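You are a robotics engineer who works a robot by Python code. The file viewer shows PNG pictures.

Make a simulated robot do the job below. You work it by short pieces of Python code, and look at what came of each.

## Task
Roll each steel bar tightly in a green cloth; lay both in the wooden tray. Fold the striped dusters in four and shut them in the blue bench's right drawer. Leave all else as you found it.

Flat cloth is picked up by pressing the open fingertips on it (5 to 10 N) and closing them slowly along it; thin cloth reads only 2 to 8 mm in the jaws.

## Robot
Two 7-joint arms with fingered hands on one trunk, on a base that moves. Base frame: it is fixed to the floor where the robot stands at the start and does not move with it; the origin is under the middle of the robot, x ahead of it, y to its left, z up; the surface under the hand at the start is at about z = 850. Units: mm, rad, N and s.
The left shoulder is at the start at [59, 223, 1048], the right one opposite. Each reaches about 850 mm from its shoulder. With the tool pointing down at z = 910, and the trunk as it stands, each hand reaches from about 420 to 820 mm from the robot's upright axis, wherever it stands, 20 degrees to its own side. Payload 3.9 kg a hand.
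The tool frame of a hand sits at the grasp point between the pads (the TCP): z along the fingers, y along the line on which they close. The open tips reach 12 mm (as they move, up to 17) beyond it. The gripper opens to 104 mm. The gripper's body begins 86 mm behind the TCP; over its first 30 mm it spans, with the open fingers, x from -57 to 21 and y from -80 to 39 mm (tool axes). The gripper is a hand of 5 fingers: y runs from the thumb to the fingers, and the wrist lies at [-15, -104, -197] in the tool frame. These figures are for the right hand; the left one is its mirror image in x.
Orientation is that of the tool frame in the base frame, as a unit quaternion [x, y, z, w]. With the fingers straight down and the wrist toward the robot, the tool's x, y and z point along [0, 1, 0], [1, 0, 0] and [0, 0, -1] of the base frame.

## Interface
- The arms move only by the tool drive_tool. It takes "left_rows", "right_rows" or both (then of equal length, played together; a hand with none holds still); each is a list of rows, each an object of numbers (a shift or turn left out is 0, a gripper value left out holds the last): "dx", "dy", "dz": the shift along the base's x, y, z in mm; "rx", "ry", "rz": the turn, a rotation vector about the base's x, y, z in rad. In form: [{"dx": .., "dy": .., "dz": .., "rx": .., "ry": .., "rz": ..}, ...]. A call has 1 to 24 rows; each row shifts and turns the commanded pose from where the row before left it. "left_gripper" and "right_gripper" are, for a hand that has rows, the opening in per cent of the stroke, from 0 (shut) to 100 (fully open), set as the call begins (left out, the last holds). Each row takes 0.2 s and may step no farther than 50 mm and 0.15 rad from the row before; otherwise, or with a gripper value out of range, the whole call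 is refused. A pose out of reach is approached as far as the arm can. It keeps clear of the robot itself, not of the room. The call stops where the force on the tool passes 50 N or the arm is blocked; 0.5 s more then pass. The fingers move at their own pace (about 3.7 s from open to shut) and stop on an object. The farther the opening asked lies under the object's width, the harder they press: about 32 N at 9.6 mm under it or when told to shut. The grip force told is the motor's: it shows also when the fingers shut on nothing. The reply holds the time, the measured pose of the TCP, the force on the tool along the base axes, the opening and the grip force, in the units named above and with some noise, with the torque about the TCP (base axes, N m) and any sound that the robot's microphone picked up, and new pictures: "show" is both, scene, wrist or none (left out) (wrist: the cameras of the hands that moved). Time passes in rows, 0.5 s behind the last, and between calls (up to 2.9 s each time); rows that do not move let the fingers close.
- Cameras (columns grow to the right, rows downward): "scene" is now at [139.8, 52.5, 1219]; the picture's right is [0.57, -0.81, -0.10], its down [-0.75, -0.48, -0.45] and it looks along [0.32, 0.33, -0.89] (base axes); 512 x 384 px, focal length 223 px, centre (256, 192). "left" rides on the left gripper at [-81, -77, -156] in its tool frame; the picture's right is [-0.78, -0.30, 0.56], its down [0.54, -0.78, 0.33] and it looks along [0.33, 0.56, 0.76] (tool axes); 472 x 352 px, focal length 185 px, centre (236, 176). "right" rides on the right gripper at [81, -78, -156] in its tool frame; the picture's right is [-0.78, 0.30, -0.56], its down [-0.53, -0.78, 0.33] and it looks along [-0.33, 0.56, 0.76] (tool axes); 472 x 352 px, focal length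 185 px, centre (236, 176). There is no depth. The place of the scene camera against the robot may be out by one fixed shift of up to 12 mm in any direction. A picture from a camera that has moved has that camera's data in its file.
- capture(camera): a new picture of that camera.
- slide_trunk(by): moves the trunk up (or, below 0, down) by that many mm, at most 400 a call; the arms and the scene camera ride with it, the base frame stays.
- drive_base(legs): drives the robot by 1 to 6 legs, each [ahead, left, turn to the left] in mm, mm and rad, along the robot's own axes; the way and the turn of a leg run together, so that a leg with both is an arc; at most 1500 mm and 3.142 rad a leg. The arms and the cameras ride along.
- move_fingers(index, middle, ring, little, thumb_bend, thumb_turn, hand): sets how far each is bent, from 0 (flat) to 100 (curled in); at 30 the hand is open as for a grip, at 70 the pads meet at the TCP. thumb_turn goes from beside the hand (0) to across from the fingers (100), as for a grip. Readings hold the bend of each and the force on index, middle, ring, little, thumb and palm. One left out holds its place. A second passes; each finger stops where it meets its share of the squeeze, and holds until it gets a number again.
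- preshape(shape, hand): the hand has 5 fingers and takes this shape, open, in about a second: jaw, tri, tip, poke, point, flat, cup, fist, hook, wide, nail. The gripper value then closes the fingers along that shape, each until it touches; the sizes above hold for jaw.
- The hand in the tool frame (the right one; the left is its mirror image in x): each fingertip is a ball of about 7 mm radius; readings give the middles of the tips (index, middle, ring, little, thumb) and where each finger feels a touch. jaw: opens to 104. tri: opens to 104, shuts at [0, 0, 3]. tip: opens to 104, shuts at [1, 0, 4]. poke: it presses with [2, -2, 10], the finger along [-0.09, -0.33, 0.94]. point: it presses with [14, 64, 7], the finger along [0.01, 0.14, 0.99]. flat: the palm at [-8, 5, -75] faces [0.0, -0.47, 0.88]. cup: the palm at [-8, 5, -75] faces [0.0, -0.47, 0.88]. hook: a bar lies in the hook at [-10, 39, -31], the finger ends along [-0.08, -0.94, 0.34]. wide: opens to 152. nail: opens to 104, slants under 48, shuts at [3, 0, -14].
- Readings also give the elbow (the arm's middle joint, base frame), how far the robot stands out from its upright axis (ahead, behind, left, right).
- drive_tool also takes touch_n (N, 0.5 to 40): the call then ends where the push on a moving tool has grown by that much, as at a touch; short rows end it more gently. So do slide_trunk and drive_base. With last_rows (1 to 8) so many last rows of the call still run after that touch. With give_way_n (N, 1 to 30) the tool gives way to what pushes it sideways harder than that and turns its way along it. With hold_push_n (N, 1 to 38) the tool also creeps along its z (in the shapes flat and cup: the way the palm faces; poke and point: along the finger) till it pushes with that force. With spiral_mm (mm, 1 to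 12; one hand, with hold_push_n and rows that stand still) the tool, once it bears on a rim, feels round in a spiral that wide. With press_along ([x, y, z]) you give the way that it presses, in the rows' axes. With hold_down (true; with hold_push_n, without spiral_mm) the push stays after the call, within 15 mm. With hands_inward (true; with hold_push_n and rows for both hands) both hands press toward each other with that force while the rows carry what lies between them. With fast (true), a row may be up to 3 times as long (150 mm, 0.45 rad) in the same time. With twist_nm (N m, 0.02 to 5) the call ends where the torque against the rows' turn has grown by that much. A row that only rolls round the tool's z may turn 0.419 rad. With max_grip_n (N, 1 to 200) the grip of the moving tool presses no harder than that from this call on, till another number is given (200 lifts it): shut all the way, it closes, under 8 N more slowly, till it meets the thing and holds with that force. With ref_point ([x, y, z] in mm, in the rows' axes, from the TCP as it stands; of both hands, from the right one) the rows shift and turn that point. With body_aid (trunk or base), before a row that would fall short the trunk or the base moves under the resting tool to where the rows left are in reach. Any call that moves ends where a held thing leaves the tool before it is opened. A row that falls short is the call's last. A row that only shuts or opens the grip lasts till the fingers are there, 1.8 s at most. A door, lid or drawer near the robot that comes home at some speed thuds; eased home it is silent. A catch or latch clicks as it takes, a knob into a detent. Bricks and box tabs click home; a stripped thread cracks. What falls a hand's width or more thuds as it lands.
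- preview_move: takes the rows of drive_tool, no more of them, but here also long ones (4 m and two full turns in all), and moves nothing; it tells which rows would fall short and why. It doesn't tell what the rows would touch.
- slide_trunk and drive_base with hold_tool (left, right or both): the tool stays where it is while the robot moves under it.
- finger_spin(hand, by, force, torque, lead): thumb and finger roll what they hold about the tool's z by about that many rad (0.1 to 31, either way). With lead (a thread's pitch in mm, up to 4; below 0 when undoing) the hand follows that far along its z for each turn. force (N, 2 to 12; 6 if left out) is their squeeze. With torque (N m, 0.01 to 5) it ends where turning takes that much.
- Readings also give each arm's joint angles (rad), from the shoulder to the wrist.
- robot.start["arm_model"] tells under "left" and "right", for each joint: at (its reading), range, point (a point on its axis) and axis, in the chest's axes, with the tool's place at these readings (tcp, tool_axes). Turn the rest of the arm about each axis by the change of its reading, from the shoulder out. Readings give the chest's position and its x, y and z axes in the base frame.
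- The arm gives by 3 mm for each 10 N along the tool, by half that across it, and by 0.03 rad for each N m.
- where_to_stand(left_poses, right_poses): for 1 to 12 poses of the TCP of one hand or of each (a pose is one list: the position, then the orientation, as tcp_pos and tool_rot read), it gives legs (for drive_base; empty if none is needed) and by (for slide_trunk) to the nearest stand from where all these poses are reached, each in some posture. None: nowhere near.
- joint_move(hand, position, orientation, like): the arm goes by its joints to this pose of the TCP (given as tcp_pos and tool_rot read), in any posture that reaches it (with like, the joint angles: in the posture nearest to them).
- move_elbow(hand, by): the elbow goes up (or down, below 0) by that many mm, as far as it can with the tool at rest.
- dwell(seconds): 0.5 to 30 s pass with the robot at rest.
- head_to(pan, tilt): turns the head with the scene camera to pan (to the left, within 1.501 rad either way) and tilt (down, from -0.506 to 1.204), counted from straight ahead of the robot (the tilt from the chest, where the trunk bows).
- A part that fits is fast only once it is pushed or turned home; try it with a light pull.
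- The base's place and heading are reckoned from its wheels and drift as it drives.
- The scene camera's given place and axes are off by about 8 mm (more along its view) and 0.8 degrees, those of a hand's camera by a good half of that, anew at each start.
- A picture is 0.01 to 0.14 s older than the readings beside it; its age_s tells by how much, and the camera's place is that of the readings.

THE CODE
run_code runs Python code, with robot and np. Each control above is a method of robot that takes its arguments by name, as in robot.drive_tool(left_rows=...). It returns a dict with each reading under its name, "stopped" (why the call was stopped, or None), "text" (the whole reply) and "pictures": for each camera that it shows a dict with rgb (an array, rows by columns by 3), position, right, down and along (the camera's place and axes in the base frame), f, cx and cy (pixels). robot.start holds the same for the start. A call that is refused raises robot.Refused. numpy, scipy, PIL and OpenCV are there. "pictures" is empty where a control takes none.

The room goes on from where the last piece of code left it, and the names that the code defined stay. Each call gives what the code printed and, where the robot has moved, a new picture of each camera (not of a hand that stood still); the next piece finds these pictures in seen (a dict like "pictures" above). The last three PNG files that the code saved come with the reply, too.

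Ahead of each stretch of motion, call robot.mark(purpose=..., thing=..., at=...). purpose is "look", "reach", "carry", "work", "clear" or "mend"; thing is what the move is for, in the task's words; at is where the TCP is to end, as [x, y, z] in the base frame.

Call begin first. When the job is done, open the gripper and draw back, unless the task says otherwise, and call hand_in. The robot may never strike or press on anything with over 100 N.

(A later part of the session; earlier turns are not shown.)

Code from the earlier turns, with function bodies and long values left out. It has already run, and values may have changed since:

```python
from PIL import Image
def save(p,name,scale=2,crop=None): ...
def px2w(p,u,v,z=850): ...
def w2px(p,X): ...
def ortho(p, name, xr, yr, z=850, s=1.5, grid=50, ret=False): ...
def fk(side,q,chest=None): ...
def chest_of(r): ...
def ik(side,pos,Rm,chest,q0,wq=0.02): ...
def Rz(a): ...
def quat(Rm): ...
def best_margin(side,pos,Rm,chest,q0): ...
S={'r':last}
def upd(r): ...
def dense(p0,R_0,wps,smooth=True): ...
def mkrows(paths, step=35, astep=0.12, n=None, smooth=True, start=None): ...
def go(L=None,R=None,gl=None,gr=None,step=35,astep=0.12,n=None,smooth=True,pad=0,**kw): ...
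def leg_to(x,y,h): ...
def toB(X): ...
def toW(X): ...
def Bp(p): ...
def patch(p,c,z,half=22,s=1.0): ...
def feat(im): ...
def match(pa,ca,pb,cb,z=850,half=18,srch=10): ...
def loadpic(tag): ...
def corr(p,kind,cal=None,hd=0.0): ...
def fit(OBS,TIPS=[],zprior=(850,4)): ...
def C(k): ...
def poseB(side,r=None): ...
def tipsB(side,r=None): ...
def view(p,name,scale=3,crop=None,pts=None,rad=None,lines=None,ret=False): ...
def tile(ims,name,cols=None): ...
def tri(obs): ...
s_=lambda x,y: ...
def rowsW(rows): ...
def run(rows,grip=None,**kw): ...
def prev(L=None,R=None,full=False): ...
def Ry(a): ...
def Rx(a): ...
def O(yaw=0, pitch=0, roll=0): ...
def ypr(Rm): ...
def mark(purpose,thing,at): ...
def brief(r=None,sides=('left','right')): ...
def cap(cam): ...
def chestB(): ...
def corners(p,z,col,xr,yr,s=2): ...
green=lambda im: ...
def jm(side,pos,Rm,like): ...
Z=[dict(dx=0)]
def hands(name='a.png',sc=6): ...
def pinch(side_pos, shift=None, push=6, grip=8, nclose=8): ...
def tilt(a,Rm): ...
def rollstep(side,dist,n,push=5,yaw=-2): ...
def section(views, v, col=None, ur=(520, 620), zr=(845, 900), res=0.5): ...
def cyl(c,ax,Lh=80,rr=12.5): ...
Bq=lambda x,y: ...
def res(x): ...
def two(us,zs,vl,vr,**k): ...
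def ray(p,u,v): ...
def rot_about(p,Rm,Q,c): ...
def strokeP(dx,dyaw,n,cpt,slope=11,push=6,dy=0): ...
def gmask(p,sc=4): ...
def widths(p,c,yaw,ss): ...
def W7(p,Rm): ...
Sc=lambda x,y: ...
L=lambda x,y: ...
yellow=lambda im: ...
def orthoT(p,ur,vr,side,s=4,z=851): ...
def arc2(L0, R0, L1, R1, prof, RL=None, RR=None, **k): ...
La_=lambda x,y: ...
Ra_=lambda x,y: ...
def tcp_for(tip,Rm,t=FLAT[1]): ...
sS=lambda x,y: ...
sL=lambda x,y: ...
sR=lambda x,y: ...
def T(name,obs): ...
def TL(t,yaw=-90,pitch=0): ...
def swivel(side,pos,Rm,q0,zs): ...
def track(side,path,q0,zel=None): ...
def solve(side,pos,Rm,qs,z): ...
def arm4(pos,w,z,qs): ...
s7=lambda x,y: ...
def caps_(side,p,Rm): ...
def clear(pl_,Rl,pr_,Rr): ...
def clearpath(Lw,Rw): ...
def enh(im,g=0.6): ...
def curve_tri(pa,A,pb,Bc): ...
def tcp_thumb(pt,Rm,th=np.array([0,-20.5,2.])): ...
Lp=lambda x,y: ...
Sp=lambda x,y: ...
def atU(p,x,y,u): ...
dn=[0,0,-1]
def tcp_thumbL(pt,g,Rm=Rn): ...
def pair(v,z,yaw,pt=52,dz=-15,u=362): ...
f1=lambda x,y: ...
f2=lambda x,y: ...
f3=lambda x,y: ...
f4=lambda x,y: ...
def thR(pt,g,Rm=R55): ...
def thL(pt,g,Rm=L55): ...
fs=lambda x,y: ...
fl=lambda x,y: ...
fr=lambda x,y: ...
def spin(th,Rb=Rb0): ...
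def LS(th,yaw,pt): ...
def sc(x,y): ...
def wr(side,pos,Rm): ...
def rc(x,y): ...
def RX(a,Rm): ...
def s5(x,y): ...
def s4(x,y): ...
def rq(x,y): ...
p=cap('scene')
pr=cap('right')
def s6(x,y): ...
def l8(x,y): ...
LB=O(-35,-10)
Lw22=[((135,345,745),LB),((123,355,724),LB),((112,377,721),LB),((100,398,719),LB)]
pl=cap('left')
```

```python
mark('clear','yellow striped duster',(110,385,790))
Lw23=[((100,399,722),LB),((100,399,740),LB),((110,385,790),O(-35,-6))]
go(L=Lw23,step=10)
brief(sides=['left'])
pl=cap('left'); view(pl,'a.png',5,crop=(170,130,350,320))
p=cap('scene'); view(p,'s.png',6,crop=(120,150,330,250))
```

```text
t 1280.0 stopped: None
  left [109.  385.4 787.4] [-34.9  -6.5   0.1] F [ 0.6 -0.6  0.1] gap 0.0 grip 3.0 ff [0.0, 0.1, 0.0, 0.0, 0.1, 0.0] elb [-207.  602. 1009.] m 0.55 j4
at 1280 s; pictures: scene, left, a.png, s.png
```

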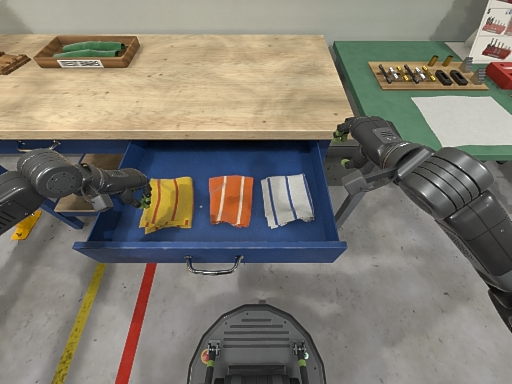

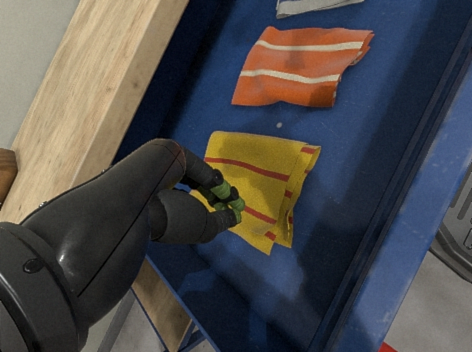

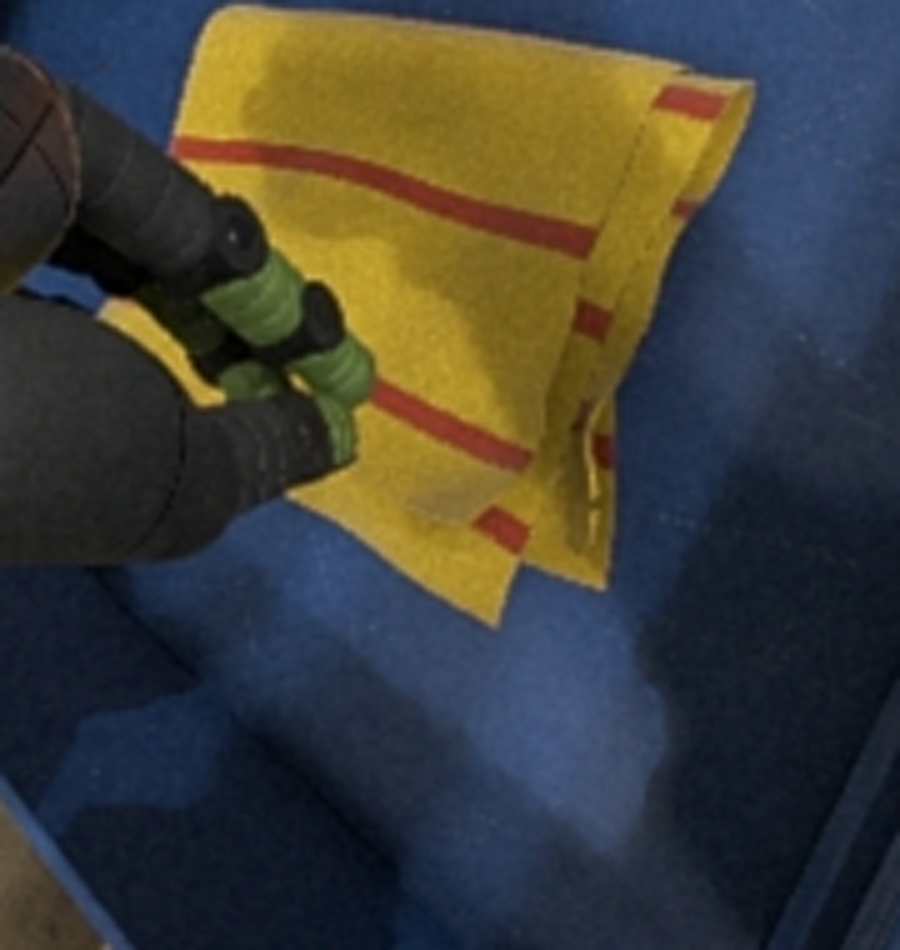

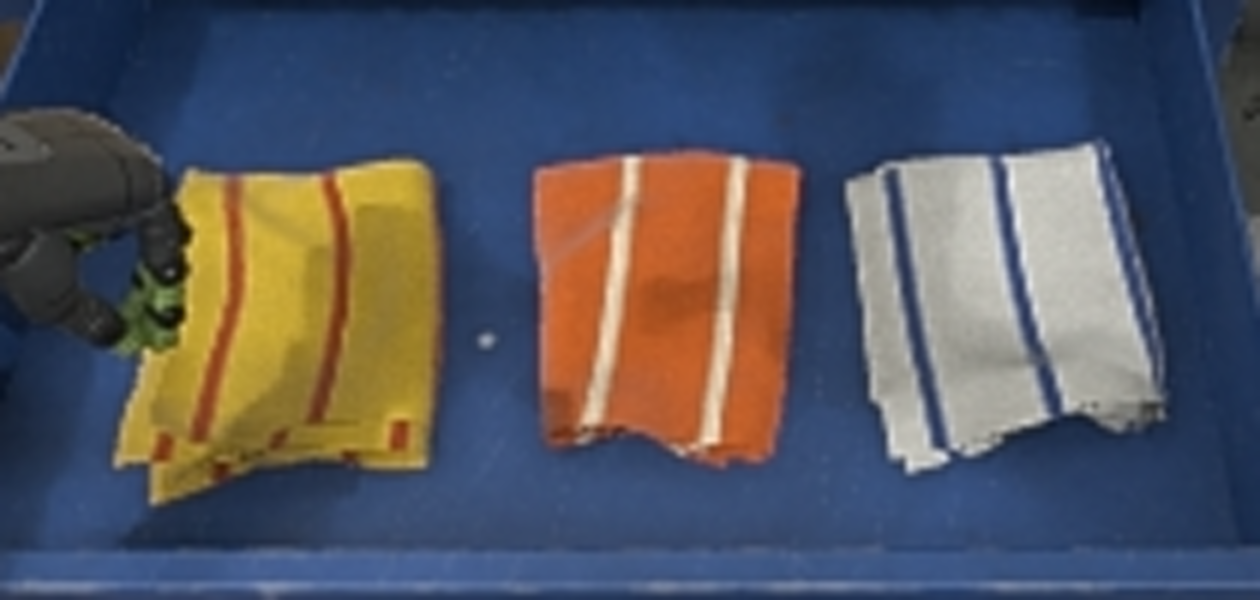

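```python
pr=cap('right')
def s6(x,y): return (120+x/6,150+y/6)
def r8(x,y): return (x/8,260+y/8)
T('blue s mid',[(p,s6(1052,416)),(pr,r8(497,484))])
T('blue s left',[(p,s6(940,448)),(pr,r8(25,415))])
T('blue fold end',[(p,s6(1163,405)),(pr,r8(845,612))])
ortho(p,'o.png',(20,320),(-140,480),z=708,s=2.0)
view(p,'a.png',14,crop=(258,168,322,234))
```

```text
blue s mid [ 96.  -37.  719.5] [[0.4, 0.4], [0.2, -1.8]]
blue s left [ 85.   17.6 706.4] [[0.3, 0.5], [0.6, -1.8]]
blue fold end [ 97.3 -89.2 729.9] [[0.4, 0.3], [-0.2, -1.2]]
at 1280 s; pictures: o.png, a.png
```

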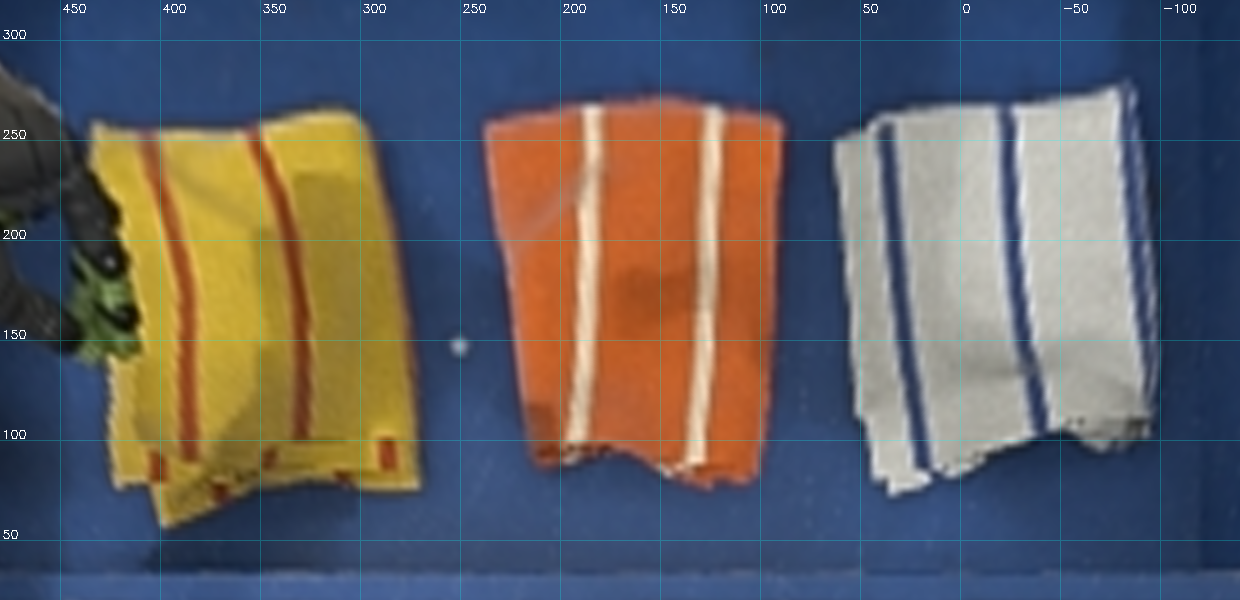

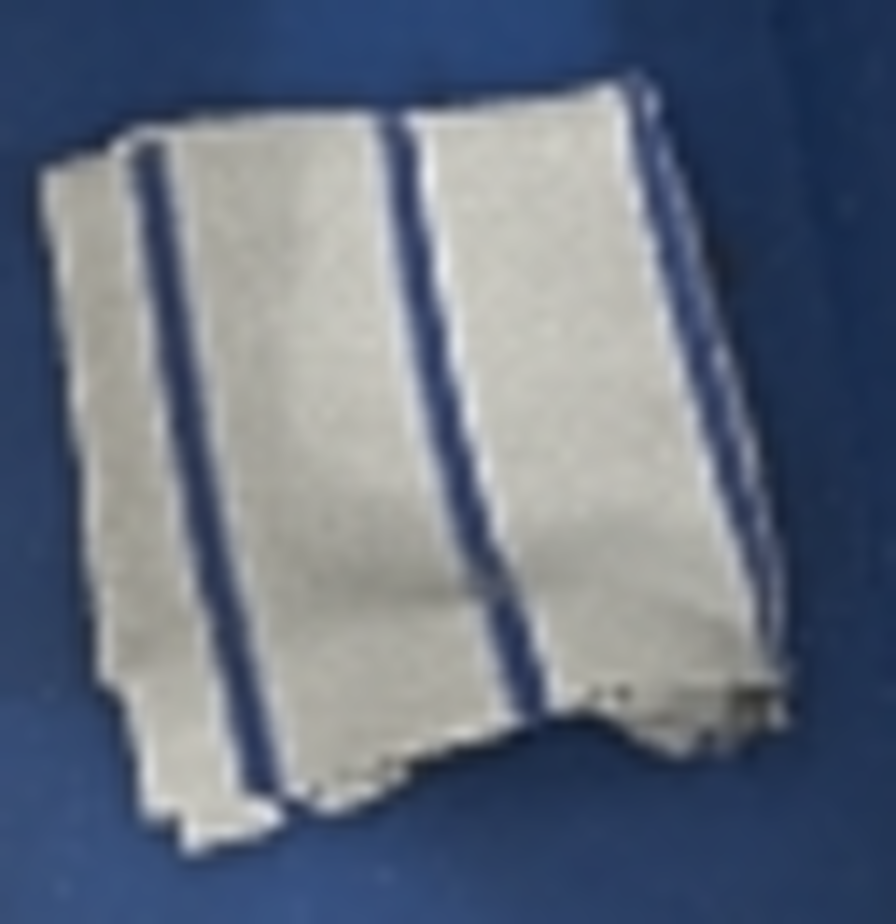

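```python
Lw24=[((112,360,840),O(-30,2)),((115,310,885),O(-20,15)),((118,270,900),O(-12,28))]
prev(L=Lw24)
mark('reach',"blue bench's right drawer",(-32,270,900))
go(L=Lw24,gl=32,step=30)
r=upd(robot.drive_base(legs=[[-150,0,0]]))
brief(); print(toB(list(S['r']['robot x, y, heading'][:2])+[0]),S['r']['robot x, y, heading'])
p=cap('scene'); view(p,'s.png',2)
pl=cap('left'); view(pl,'a.png',2)
Lw25=[((-75,235,885),O(-7,42)),((-115,200,830),O(-3,60)),((-128,186,775),O(0,74)),((-112,183,752),O(0,78))]
prev(L=Lw25)
```

```text
PREV: every row is in reach
t 1284.8 stopped: None
  left [-34.2 269.2 899.9] [-12.3  28.2  -0.1] F [ 0.8 -0.6 -0.4] gap 33.3 grip 0.1 ff [0.0, 0.1, 0.0, 0.0, 0.1, 0.0] elb [-364.  574.  947.] m 0.04 j4
  right [  -4.3 -111.6  950.8] [10.  28.1 -0.3] F [0.2 0.1 0.1] gap 39.1 grip 0.1 ff [0.0, 0.0, 0.0, 0.1, 0.0, 0.1] elb [-317. -371.  908.] m 0.08 j4
[-475.92628789   79.12299601    0.        ] [-481.8, -25.2, 0.219]
PREV: left hand would fall short: row 1, 2 (row 1: joint 4 at its end (1 is at the shoulder); short by 42.0 mm and 0.192 rad; another posture of the arm reaches the last pose; with body_aid the robot looks for a place from which the rows are in reach)
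at 1285 s; pictures: scene, right, left, s.png, a.png
```

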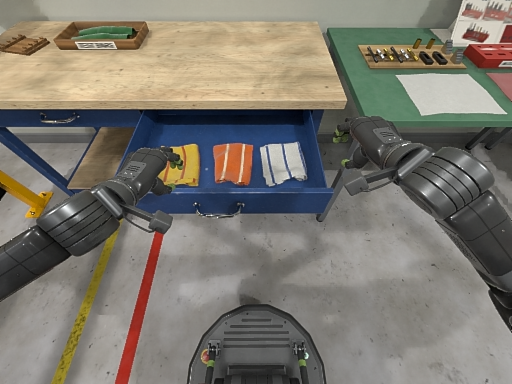

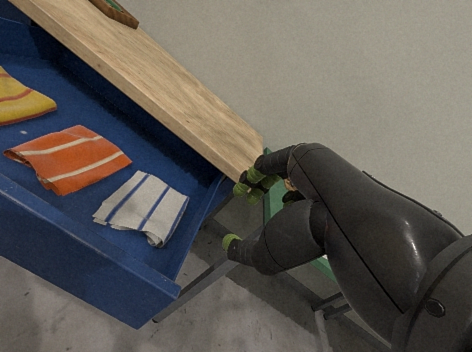

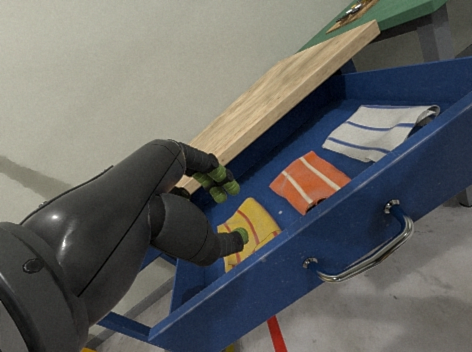

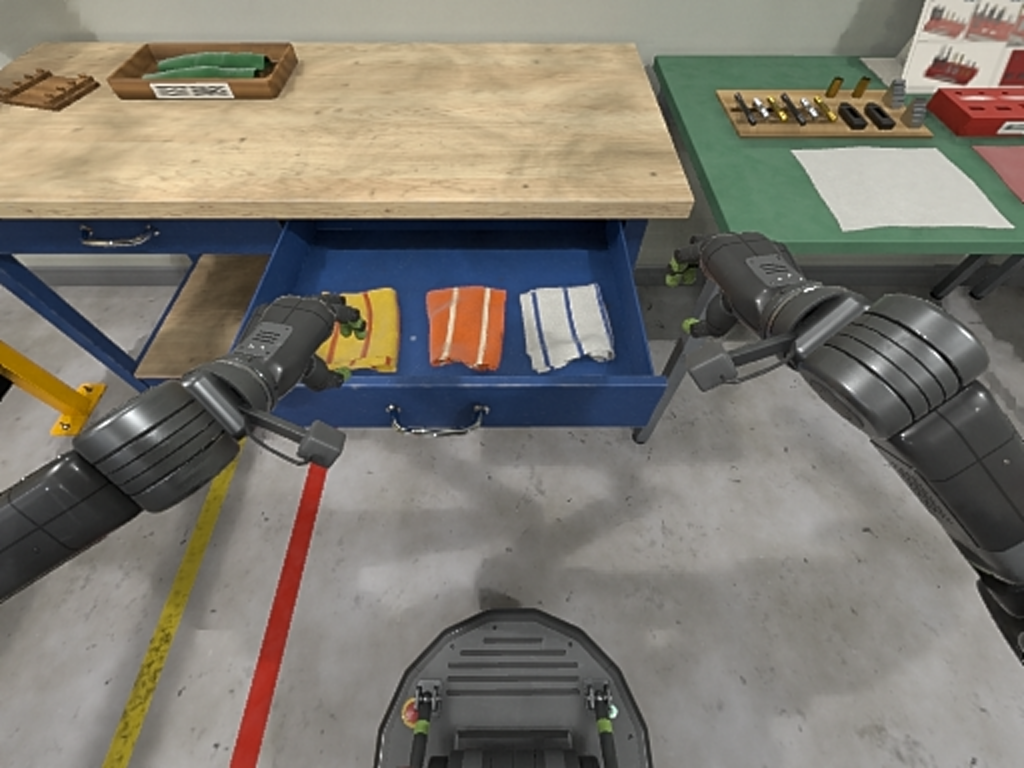

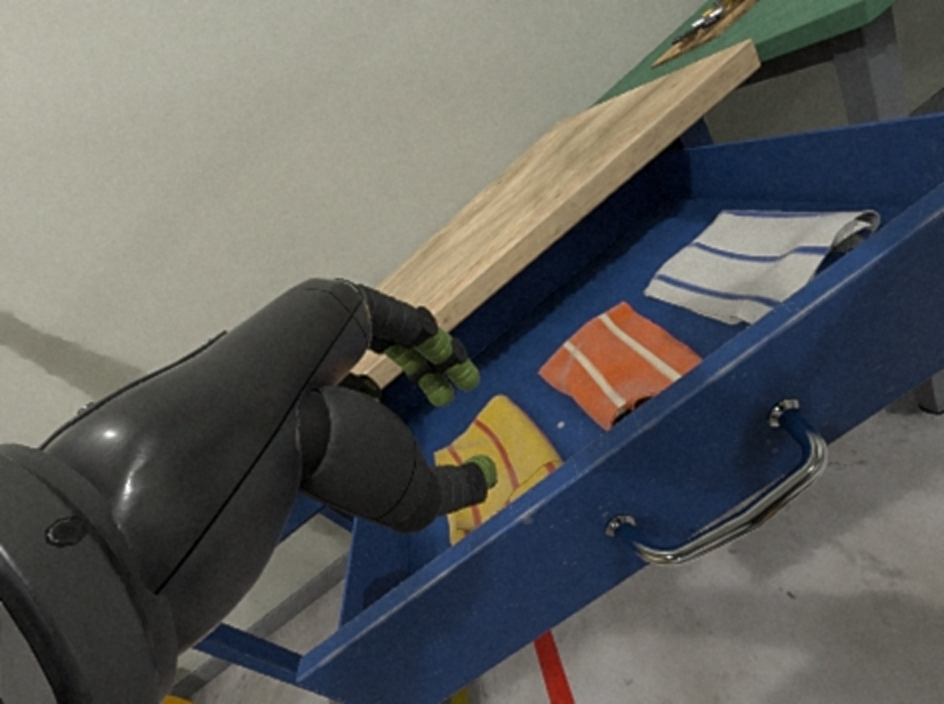

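```python
pr=cap('right')
Image.fromarray(enh(view(pr,'',6,crop=(0,110,200,260),ret=True),0.7)).save('a.png')
Image.fromarray(enh(view(pl,'',7,crop=(300,90,460,200),ret=True),0.8)).save('b.png')
T('postL',[(p,(196,205)),(pl,(310,262))])
T('postR',[(p,(241,205.5)),(pl,(392,206))])
print('bar',px2w(pl,366,264,748).round(),px2w(p,218,216,748).round())
```

```text
postL [-32.6 248.7 764. ] [[0.0, 0.1], [-0.2, -0.2]]
postR [-25.5 122.4 750.6] [[-0.0, -0.3], [0.7, 0.4]]
bar [-62. 197. 748.] [-59. 186. 748.]
at 1285 s; pictures: a.png, b.png
```

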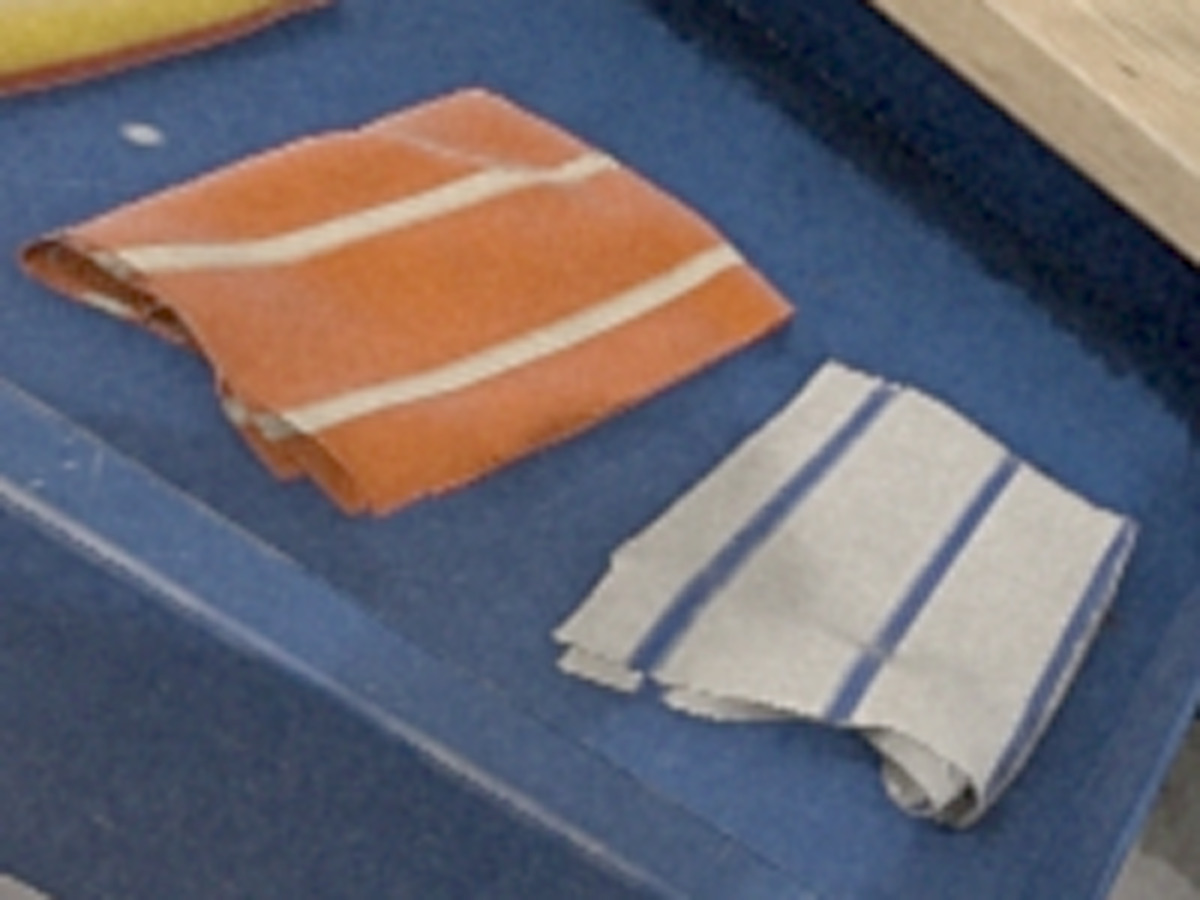

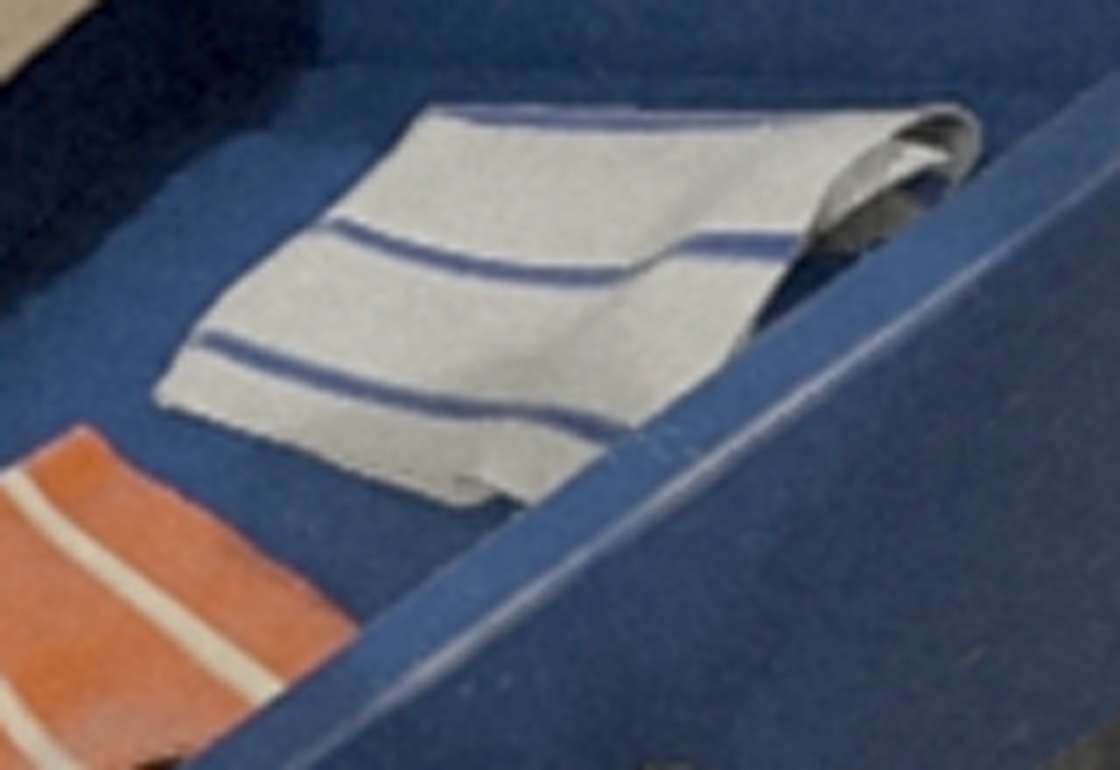

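```python
def l7(x,y): return (300+x/7,90+y/7)
def r6(x,y): return (x/6,110+y/6)
T('s mid',[(pl,l7(800,243)),(pr,r6(838,720))])
T('loop top',[(pl,l7(915,112)),(pr,r6(965,775))])
T('loop end',[(pl,l7(978,125)),(pr,r6(980,810))])
T('far right',[(pl,l7(432,108)),(pr,r6(1135,522))])
T('far left',[(pl,l7(156,397)),(pr,r6(831,361))])
T('orange far right',[(pl,l7(85,427)),(pr,r6(793,312))])
T('orange s4',[(pl,(315,203)),(pr,r6(125,260))])
```

```text
s mid [ 93.9 -38.2 723. ] [[0.3, 0.1], [0.1, -0.2]]
loop top [100.4 -80.6 727.6] [[0.9, 0.3], [0.3, -0.7]]
loop end [100.5 -92.9 714.1] [[-0.5, -0.1], [-0.2, 0.4]]
far right [266.9 -80.9 718.2] [[-0.2, -0.1], [-0.1, 0.2]]
far left [245.2  64.1 708. ] [[-0.2, -0.1], [-0.1, 0.2]]
orange far right [251.8  89.6 712.3] [[-0.0, -0.0], [-0.0, 0.0]]
orange s4 [ 83.2 185.5 728.8] [[-1.1, -0.8], [-1.1, 1.2]]
at 1285 s; pictures: none, as the robot has not moved
```

```python
Lw25=[((-42,245,872),O(-8,47)),((-66,213,838),O(-4,65)),((-100,192,790),O(0,75)),((-104,185,751),O(0,78))]
prev(L=Lw25)
```

```text
PREV: every row is in reach
at 1285 s; pictures: scene
```

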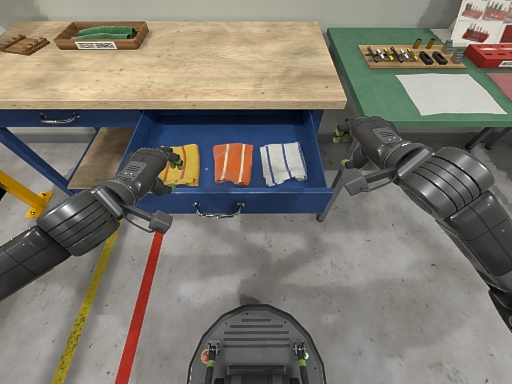

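```python
mark('reach',"blue bench's right drawer",(-104,185,751))
go(L=Lw25,step=25)
brief(sides=['left']); print(tipsB('left').round())
pl2=cap('left'); view(pl2,'a.png',2.5,lines=[[(-64,125,748),(-64,245,748)]])
p=cap('scene'); view(p,'s.png',4,crop=(130,160,330,310))
```

```text
t 1287.5 stopped: None
  left [-103.9  184.2  750.9] [-0.8 78.   0.7] F [ 0.5  0.2 -0.1] gap 33.7 grip 0.0 ff [0.1, 0.1, 0.0, 0.0, 0.0, 0.0] elb [-495.  414.  810.] m 0.68 j5
[[ -95.  175.  774.]
 [ -95.  193.  774.]
 [-160.  210.  755.]
 [-166.  220.  756.]
 [-106.  185.  725.]]
at 1287 s; pictures: scene, left, a.png, s.png
```

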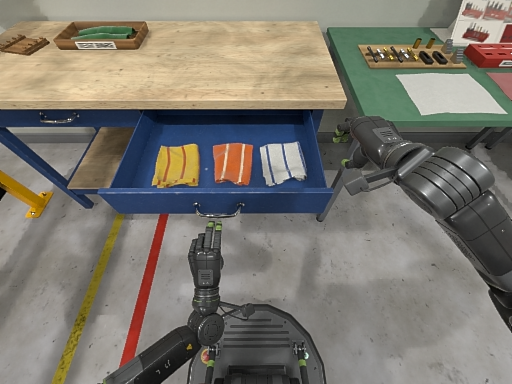

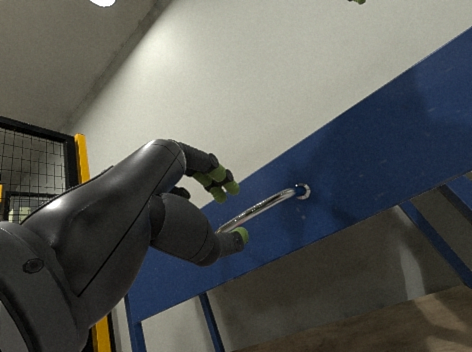

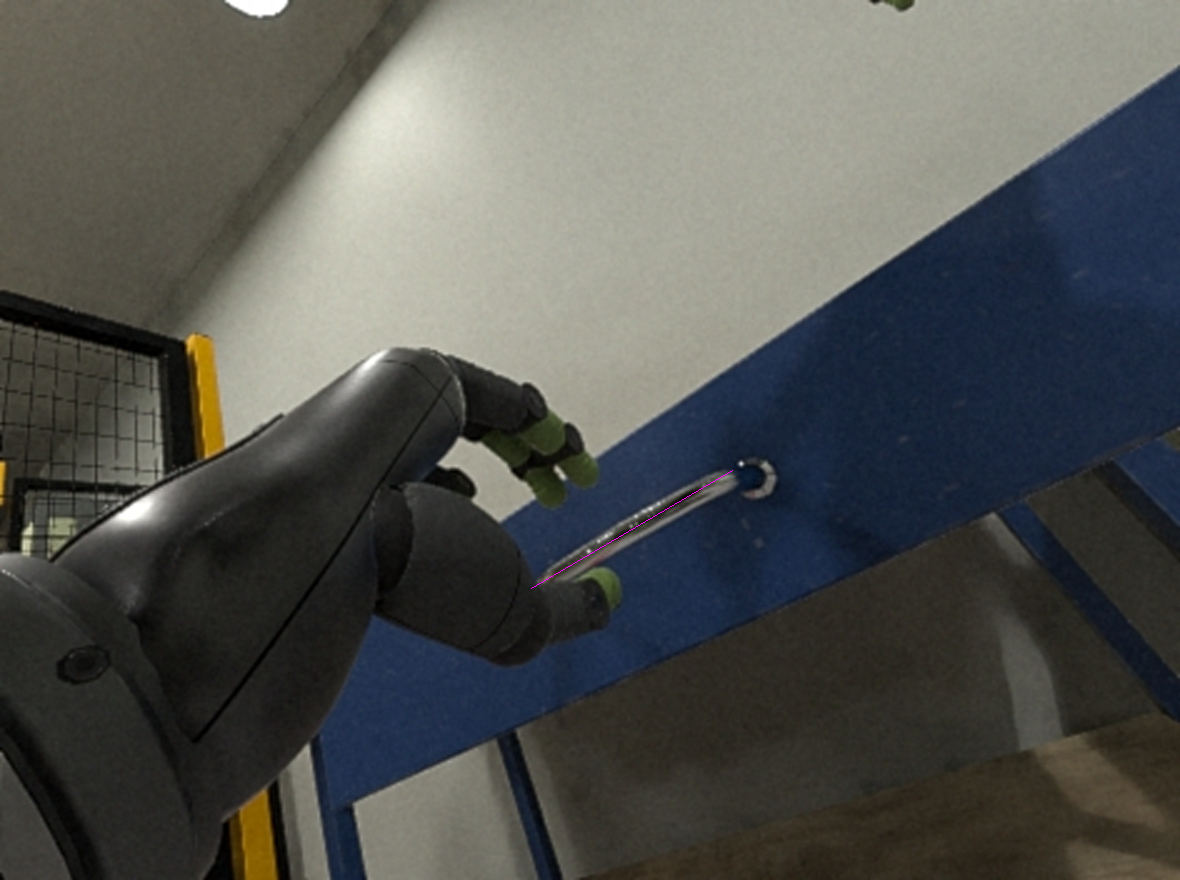

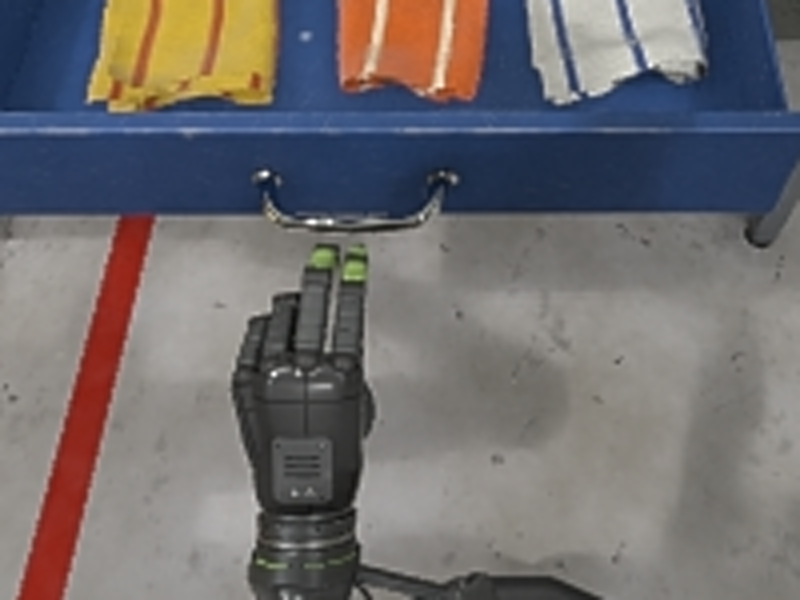

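```python
LH=O(0,78)
mark('reach',"blue bench's right drawer",(-56,184,748.5))
go(L=[((-56,184,748.5),LH)],n=4)
run({'left':Z*6},{'left':0},max_grip_n=15)
brief(sides=['left']); print(tipsB('left').round())
pl2=cap('left'); view(pl2,'a.png',4,crop=(150,130,350,280))
```

```text
t 1292.2 stopped: None
  left [-54.1 184.5 747.8] [ 2.3 78.  -2.3] F [ 4.4  0.1 -0.2] gap 0.0 grip 15.1 ff [10.9, 3.8, 0.0, 0.0, 13.7, 0.0] elb [-461.  404.  802.] m 0.73 j5
[[ -48.  175.  752.]
 [ -50.  193.  750.]
 [-118.  209.  757.]
 [-125.  221.  757.]
 [ -54.  183.  739.]]
at 1292 s; pictures: scene, left, a.png
```

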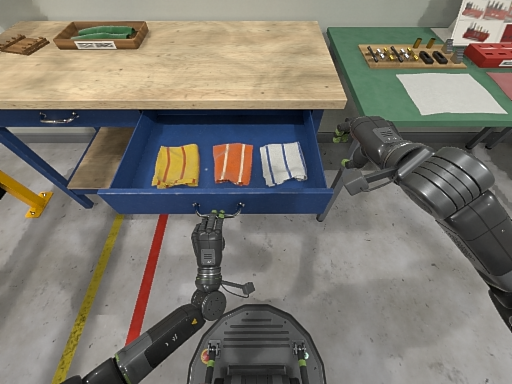

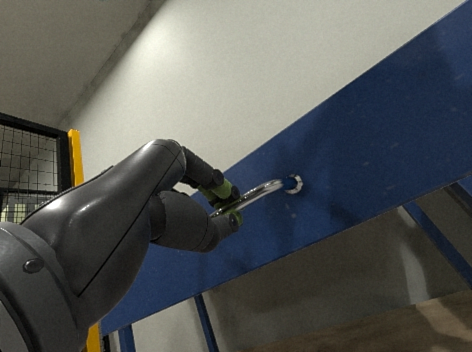

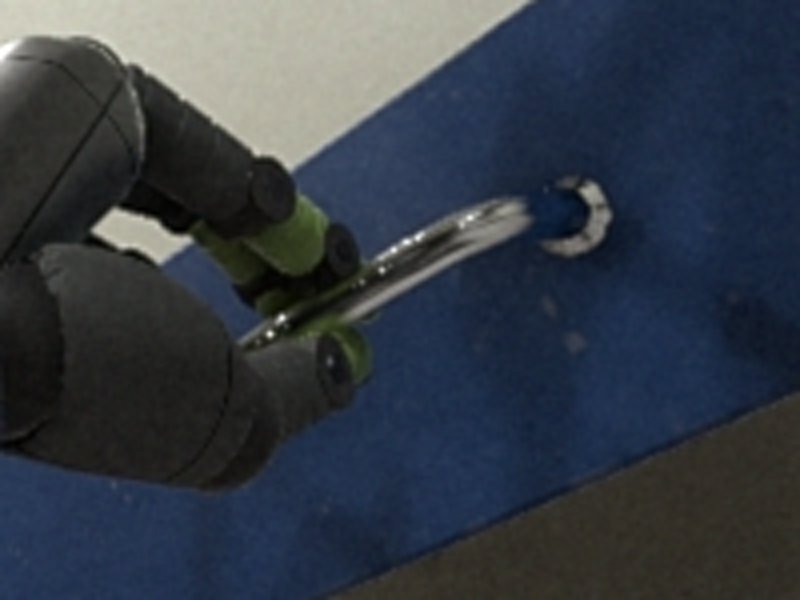

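```python
for xy in [(260,340),(315,312),(370,285),(420,255)]:
    print(px2w(pl2,150+xy[0]/4,130+xy[1]/4,747.5).round())
print(T('postR',[(pl2,(150+572/4,130+215/4)),(cap('scene'),(241,205.5))]))
print(S['r']['text'])
```

```text
[-75. 192. 748.]
[-71. 178. 748.]
[-66. 164. 748.]
[-66. 150. 748.]
postR [-24.5 121.8 747.3] [[0.0, -0.0], [-0.0, 0.0]]
[-24.46635349 121.75533402 747.34038127]
t: 1292.2
left_tcp_pos: [-92.5, 168.5, 747.8]
left_tool_rot: [0.484, 0.608, 0.489, 0.396]
left_wrist_force: [4.3, 1.0, -0.2]
left_mean force: [2.75, 0.39, 0.16]
left_torque: [-0.05, -0.16, 0.07]
left_finger_gap: 0.0
left_grip_force: 15.1
left_shape: tri
left_bend: [69.0, 71.0, 100.0, 100.0, 68.0, 100.0]
left_finger forces: [10.9, 3.8, 0.0, 0.0, 13.7, 0.0]
left_fingertips: [[-9.5, 5.0, 5.0], [8.4, 2.8, 3.3], [24.8, -4.1, -64.7], [36.6, -5.5, -71.1], [-0.9, -8.8, 2.0]]
left_touch: [[-9.1, 4.4, -5.2], [8.0, 2.0, -1.9], -, -, [-0.3, -6.3, -5.9]]
left_joint angles: [-0.019, 0.363, -0.834, 1.59, -2.133, -1.112, 2.253]
left_elbow: [-537.0, 295.0, 802.0]
right_tcp_pos: [20.8, -110.5, 950.1]
right_tool_rot: [0.54, 0.806, 0.199, 0.136]
right_wrist_force: [0.0, 0.1, -0.2]
right_mean force: [0.06, 0.21, -0.17]
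right_torque: [0.01, -0.02, -0.02]
right_finger_gap: 39.1
right_grip_force: 0.1
right_shape: tri
right_bend: [55.0, 56.0, 95.0, 96.0, 55.0, 100.0]
right_finger forces: [0.1, 0.0, 0.0, 0.1, 0.0, 0.0]
right_fingertips: [[9.1, 26.6, 4.0], [-9.0, 26.0, 2.9], [-24.7, -6.9, -55.1], [-36.0, -8.0, -61.3], [0.7, -28.3, 3.0]]
right_joint angles: [0.548, 0.785, -0.414, 2.429, 0.367, -1.361, 0.719]
right_elbow: [-230.0, -431.0, 908.0]
left joints allow a turn about the tool's z of: [2.269, -1.396]
trunk travel left (down, up): [-232.0, 159.0]
robot x, y, heading: [-481.7, -25.2, 0.219]
stands out: [520.0, 400.0, 400.0, 520.0]
chest position: [-483.8, -27.8, 1116.2]
chest axes: [[0.972, 0.216, -0.0925], [-0.2169, 0.9762, 0.0006], [0.0905, 0.0194, 0.9957]]
head pan, tilt: [0.0, 0.899]
at 1292 s; pictures: none, as the robot has not moved
```

```python
mark('mend',"blue bench's right drawer",(-66,184,748))
run({'left':Z*2+[dict(dx=-5),dict(dx=-5)]},{'left':16})
run({'left':Z*5},{'left':0},max_grip_n=18)
brief(sides=['left']); print(S['r']['left_touch'] if 'left_touch' in S['r'] else '', S['r']['left_fingertips'])
pl2=cap('left'); view(pl2,'a.png',4,crop=(150,130,350,280))
```

```text
t 1296.3 stopped: None
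  left [-65.4 184.4 749. ] [ 1.5 78.1 -1.5] F [ 1.9 -0.   2.1] gap 7.5 grip 17.4 ff [8.5, 9.2, 0.0, 0.1, 15.4, 0.1] elb [-468.  406.  804.] m 0.72 j5
[[-8.8, 6.2, 3.0], [6.7, 6.1, 4.0], None, None, [0.1, -4.2, 3.5]] [[-8.5, 10.6, 3.7], [7.8, 11.1, 3.5], [24.8, -6.1, -63.9], [35.8, -6.7, -68.6], [-0.7, -9.8, 1.6]]
at 1296 s; pictures: scene, left, a.png
```

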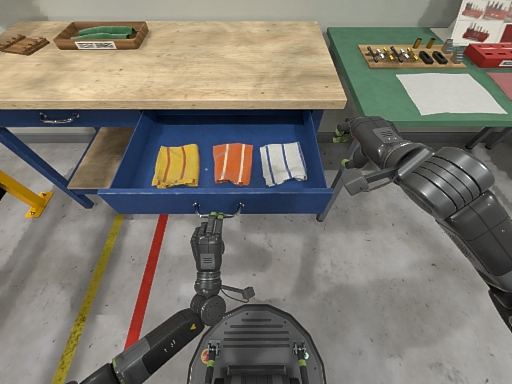

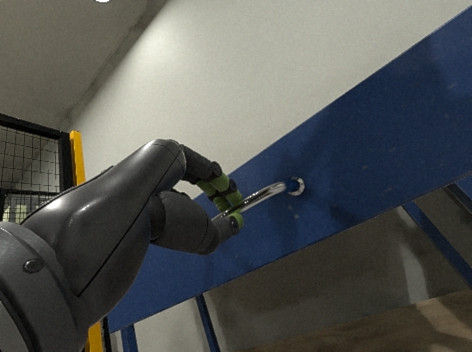

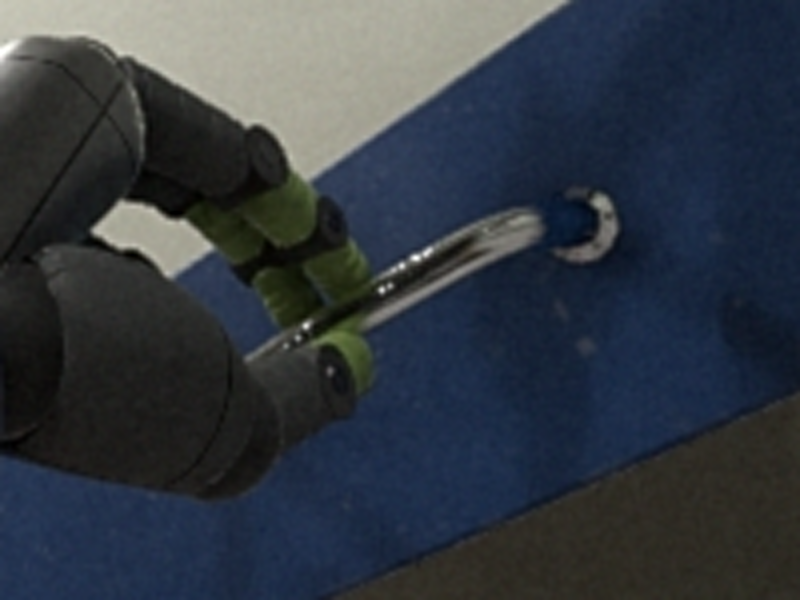

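```python
mark('work',"blue bench's right drawer",(225,184,749))
r=upd(robot.drive_base(legs=[[290,0,0]]))
brief(); print(toB(list(S['r']['robot x, y, heading'][:2])+[0]),S['r']['robot x, y, heading'], S['r']['left_touch'] if 'left_touch' in S['r'] else '')
p=cap('scene'); view(p,'s.png',2)
pl2=cap('left'); view(pl2,'a.png',2)
```

```text
t 1306.1 stopped: None
  left [214.  184.6 749. ] [ 1.3 78.1 -1.3] F [-1.9 -2.6  4.3] gap 7.1 grip 17.3 ff [8.2, 10.3, 0.0, 0.0, 15.4, 0.2] elb [-189.  407.  804.] m 0.72 j5
  right [ 277.9 -111.4  950. ] [10.  27.9 -0.3] F [-0.1  0.2  0. ] gap 39.1 grip 0.0 ff [0.0, 0.1, 0.0, 0.0, 0.0, 0.0] elb [ -36. -370.  908.] m 0.08 j4
[-193.05583062   76.97022973    0.        ] [-205.1, 33.6, 0.221] [[-8.9, 6.4, 4.1], [7.6, 6.1, 3.9], None, None, [-0.1, -4.8, 1.3]]
at 1306 s; pictures: scene, right, left, s.png, a.png
```

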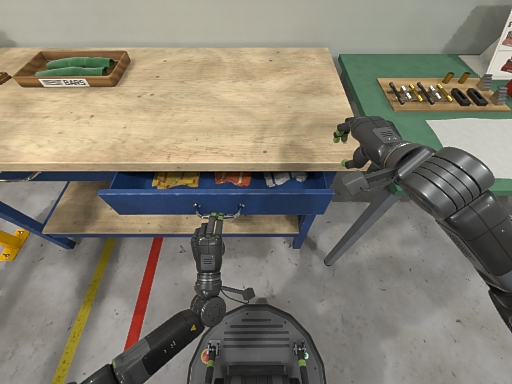

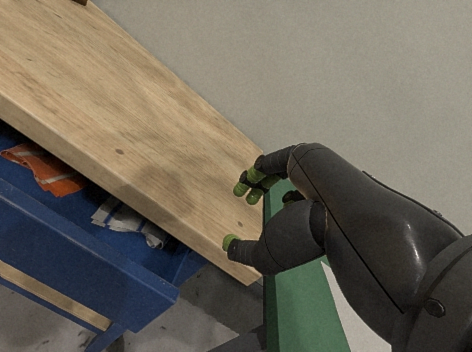

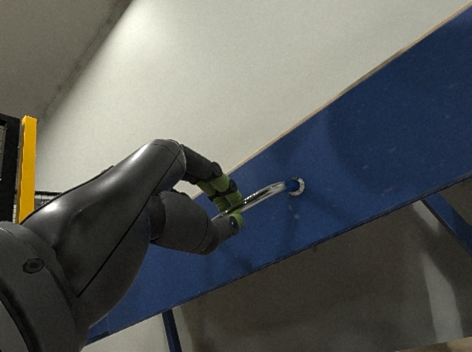

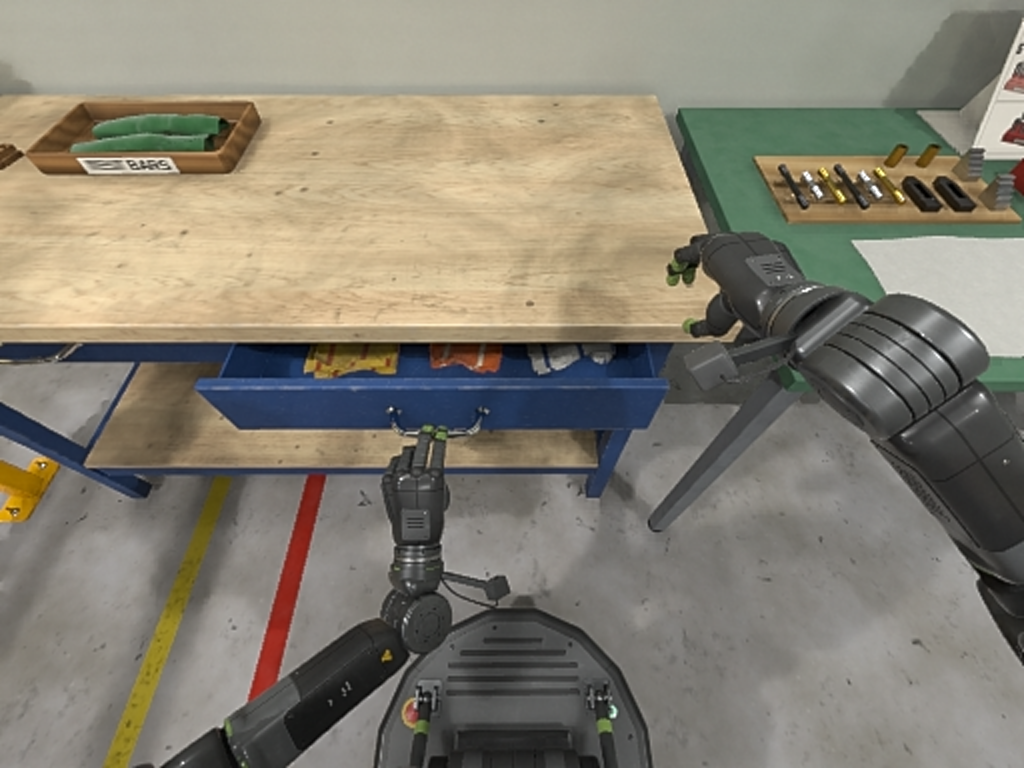

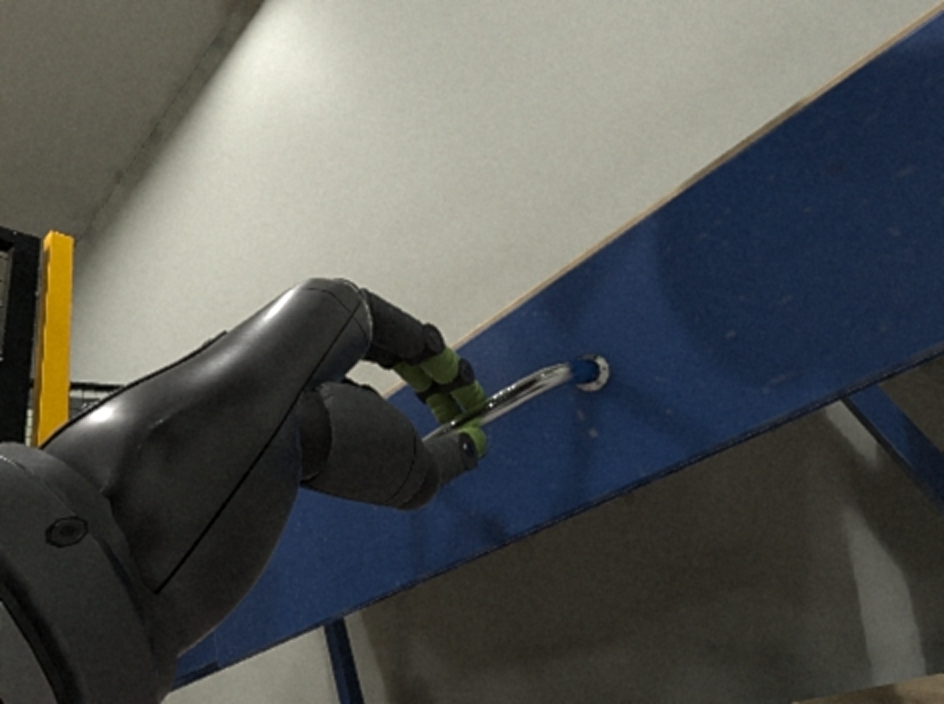

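```python
prev(L=[((345,183.5,748.5),LH)])
mark('work',"blue bench's right drawer",(333,183.5,748.5))
go(L=[((312,183.7,748.5),LH)],step=16)
brief(sides=['left'])
run({'left':[dict(dx=3.0)]*12},touch_n=6)
brief(sides=['left']); print(S['r']['left_touch'] if 'left_touch' in S['r'] else '')
p=cap('scene'); view(p,'s.png',2)
pl2=cap('left'); view(pl2,'a.png',2)
```

```text
PREV: every row is in reach
t 1307.9 stopped: None
  left [310.3 184.  749.2] [ 1.9 78.1 -1.8] F [-2.1  0.3  2. ] gap 6.8 grip 17.7 ff [7.8, 9.5, 0.0, 0.1, 16.3, 0.0] elb [-117.  384.  798.] m 0.69 j7
t 1311.1 stopped: stopped in row 12 (left hand): the force on the tool changed by as much as was asked; the commanded pose now lies on the row's line, as far along as the tool got
  left [343.1 183.3 749.4] [ 1.7 78.  -1.8] F [-1.4  0.3  2.5] gap 6.8 grip 18.1 ff [8.0, 9.1, 0.0, 0.0, 15.0, 0.0] elb [-92. 374. 800.] m 0.66 j7
  >> heard: click
  >> stopped in row 12 (left hand): the force on the tool changed by as much as was asked; the commanded pose now lies on the row's line, as far along as the tool got
[[-8.1, 4.4, 4.3], [9.5, 6.2, 4.2], None, None, [0.9, -6.1, 2.8]]
at 1311 s; pictures: scene, left, s.png, a.png
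```

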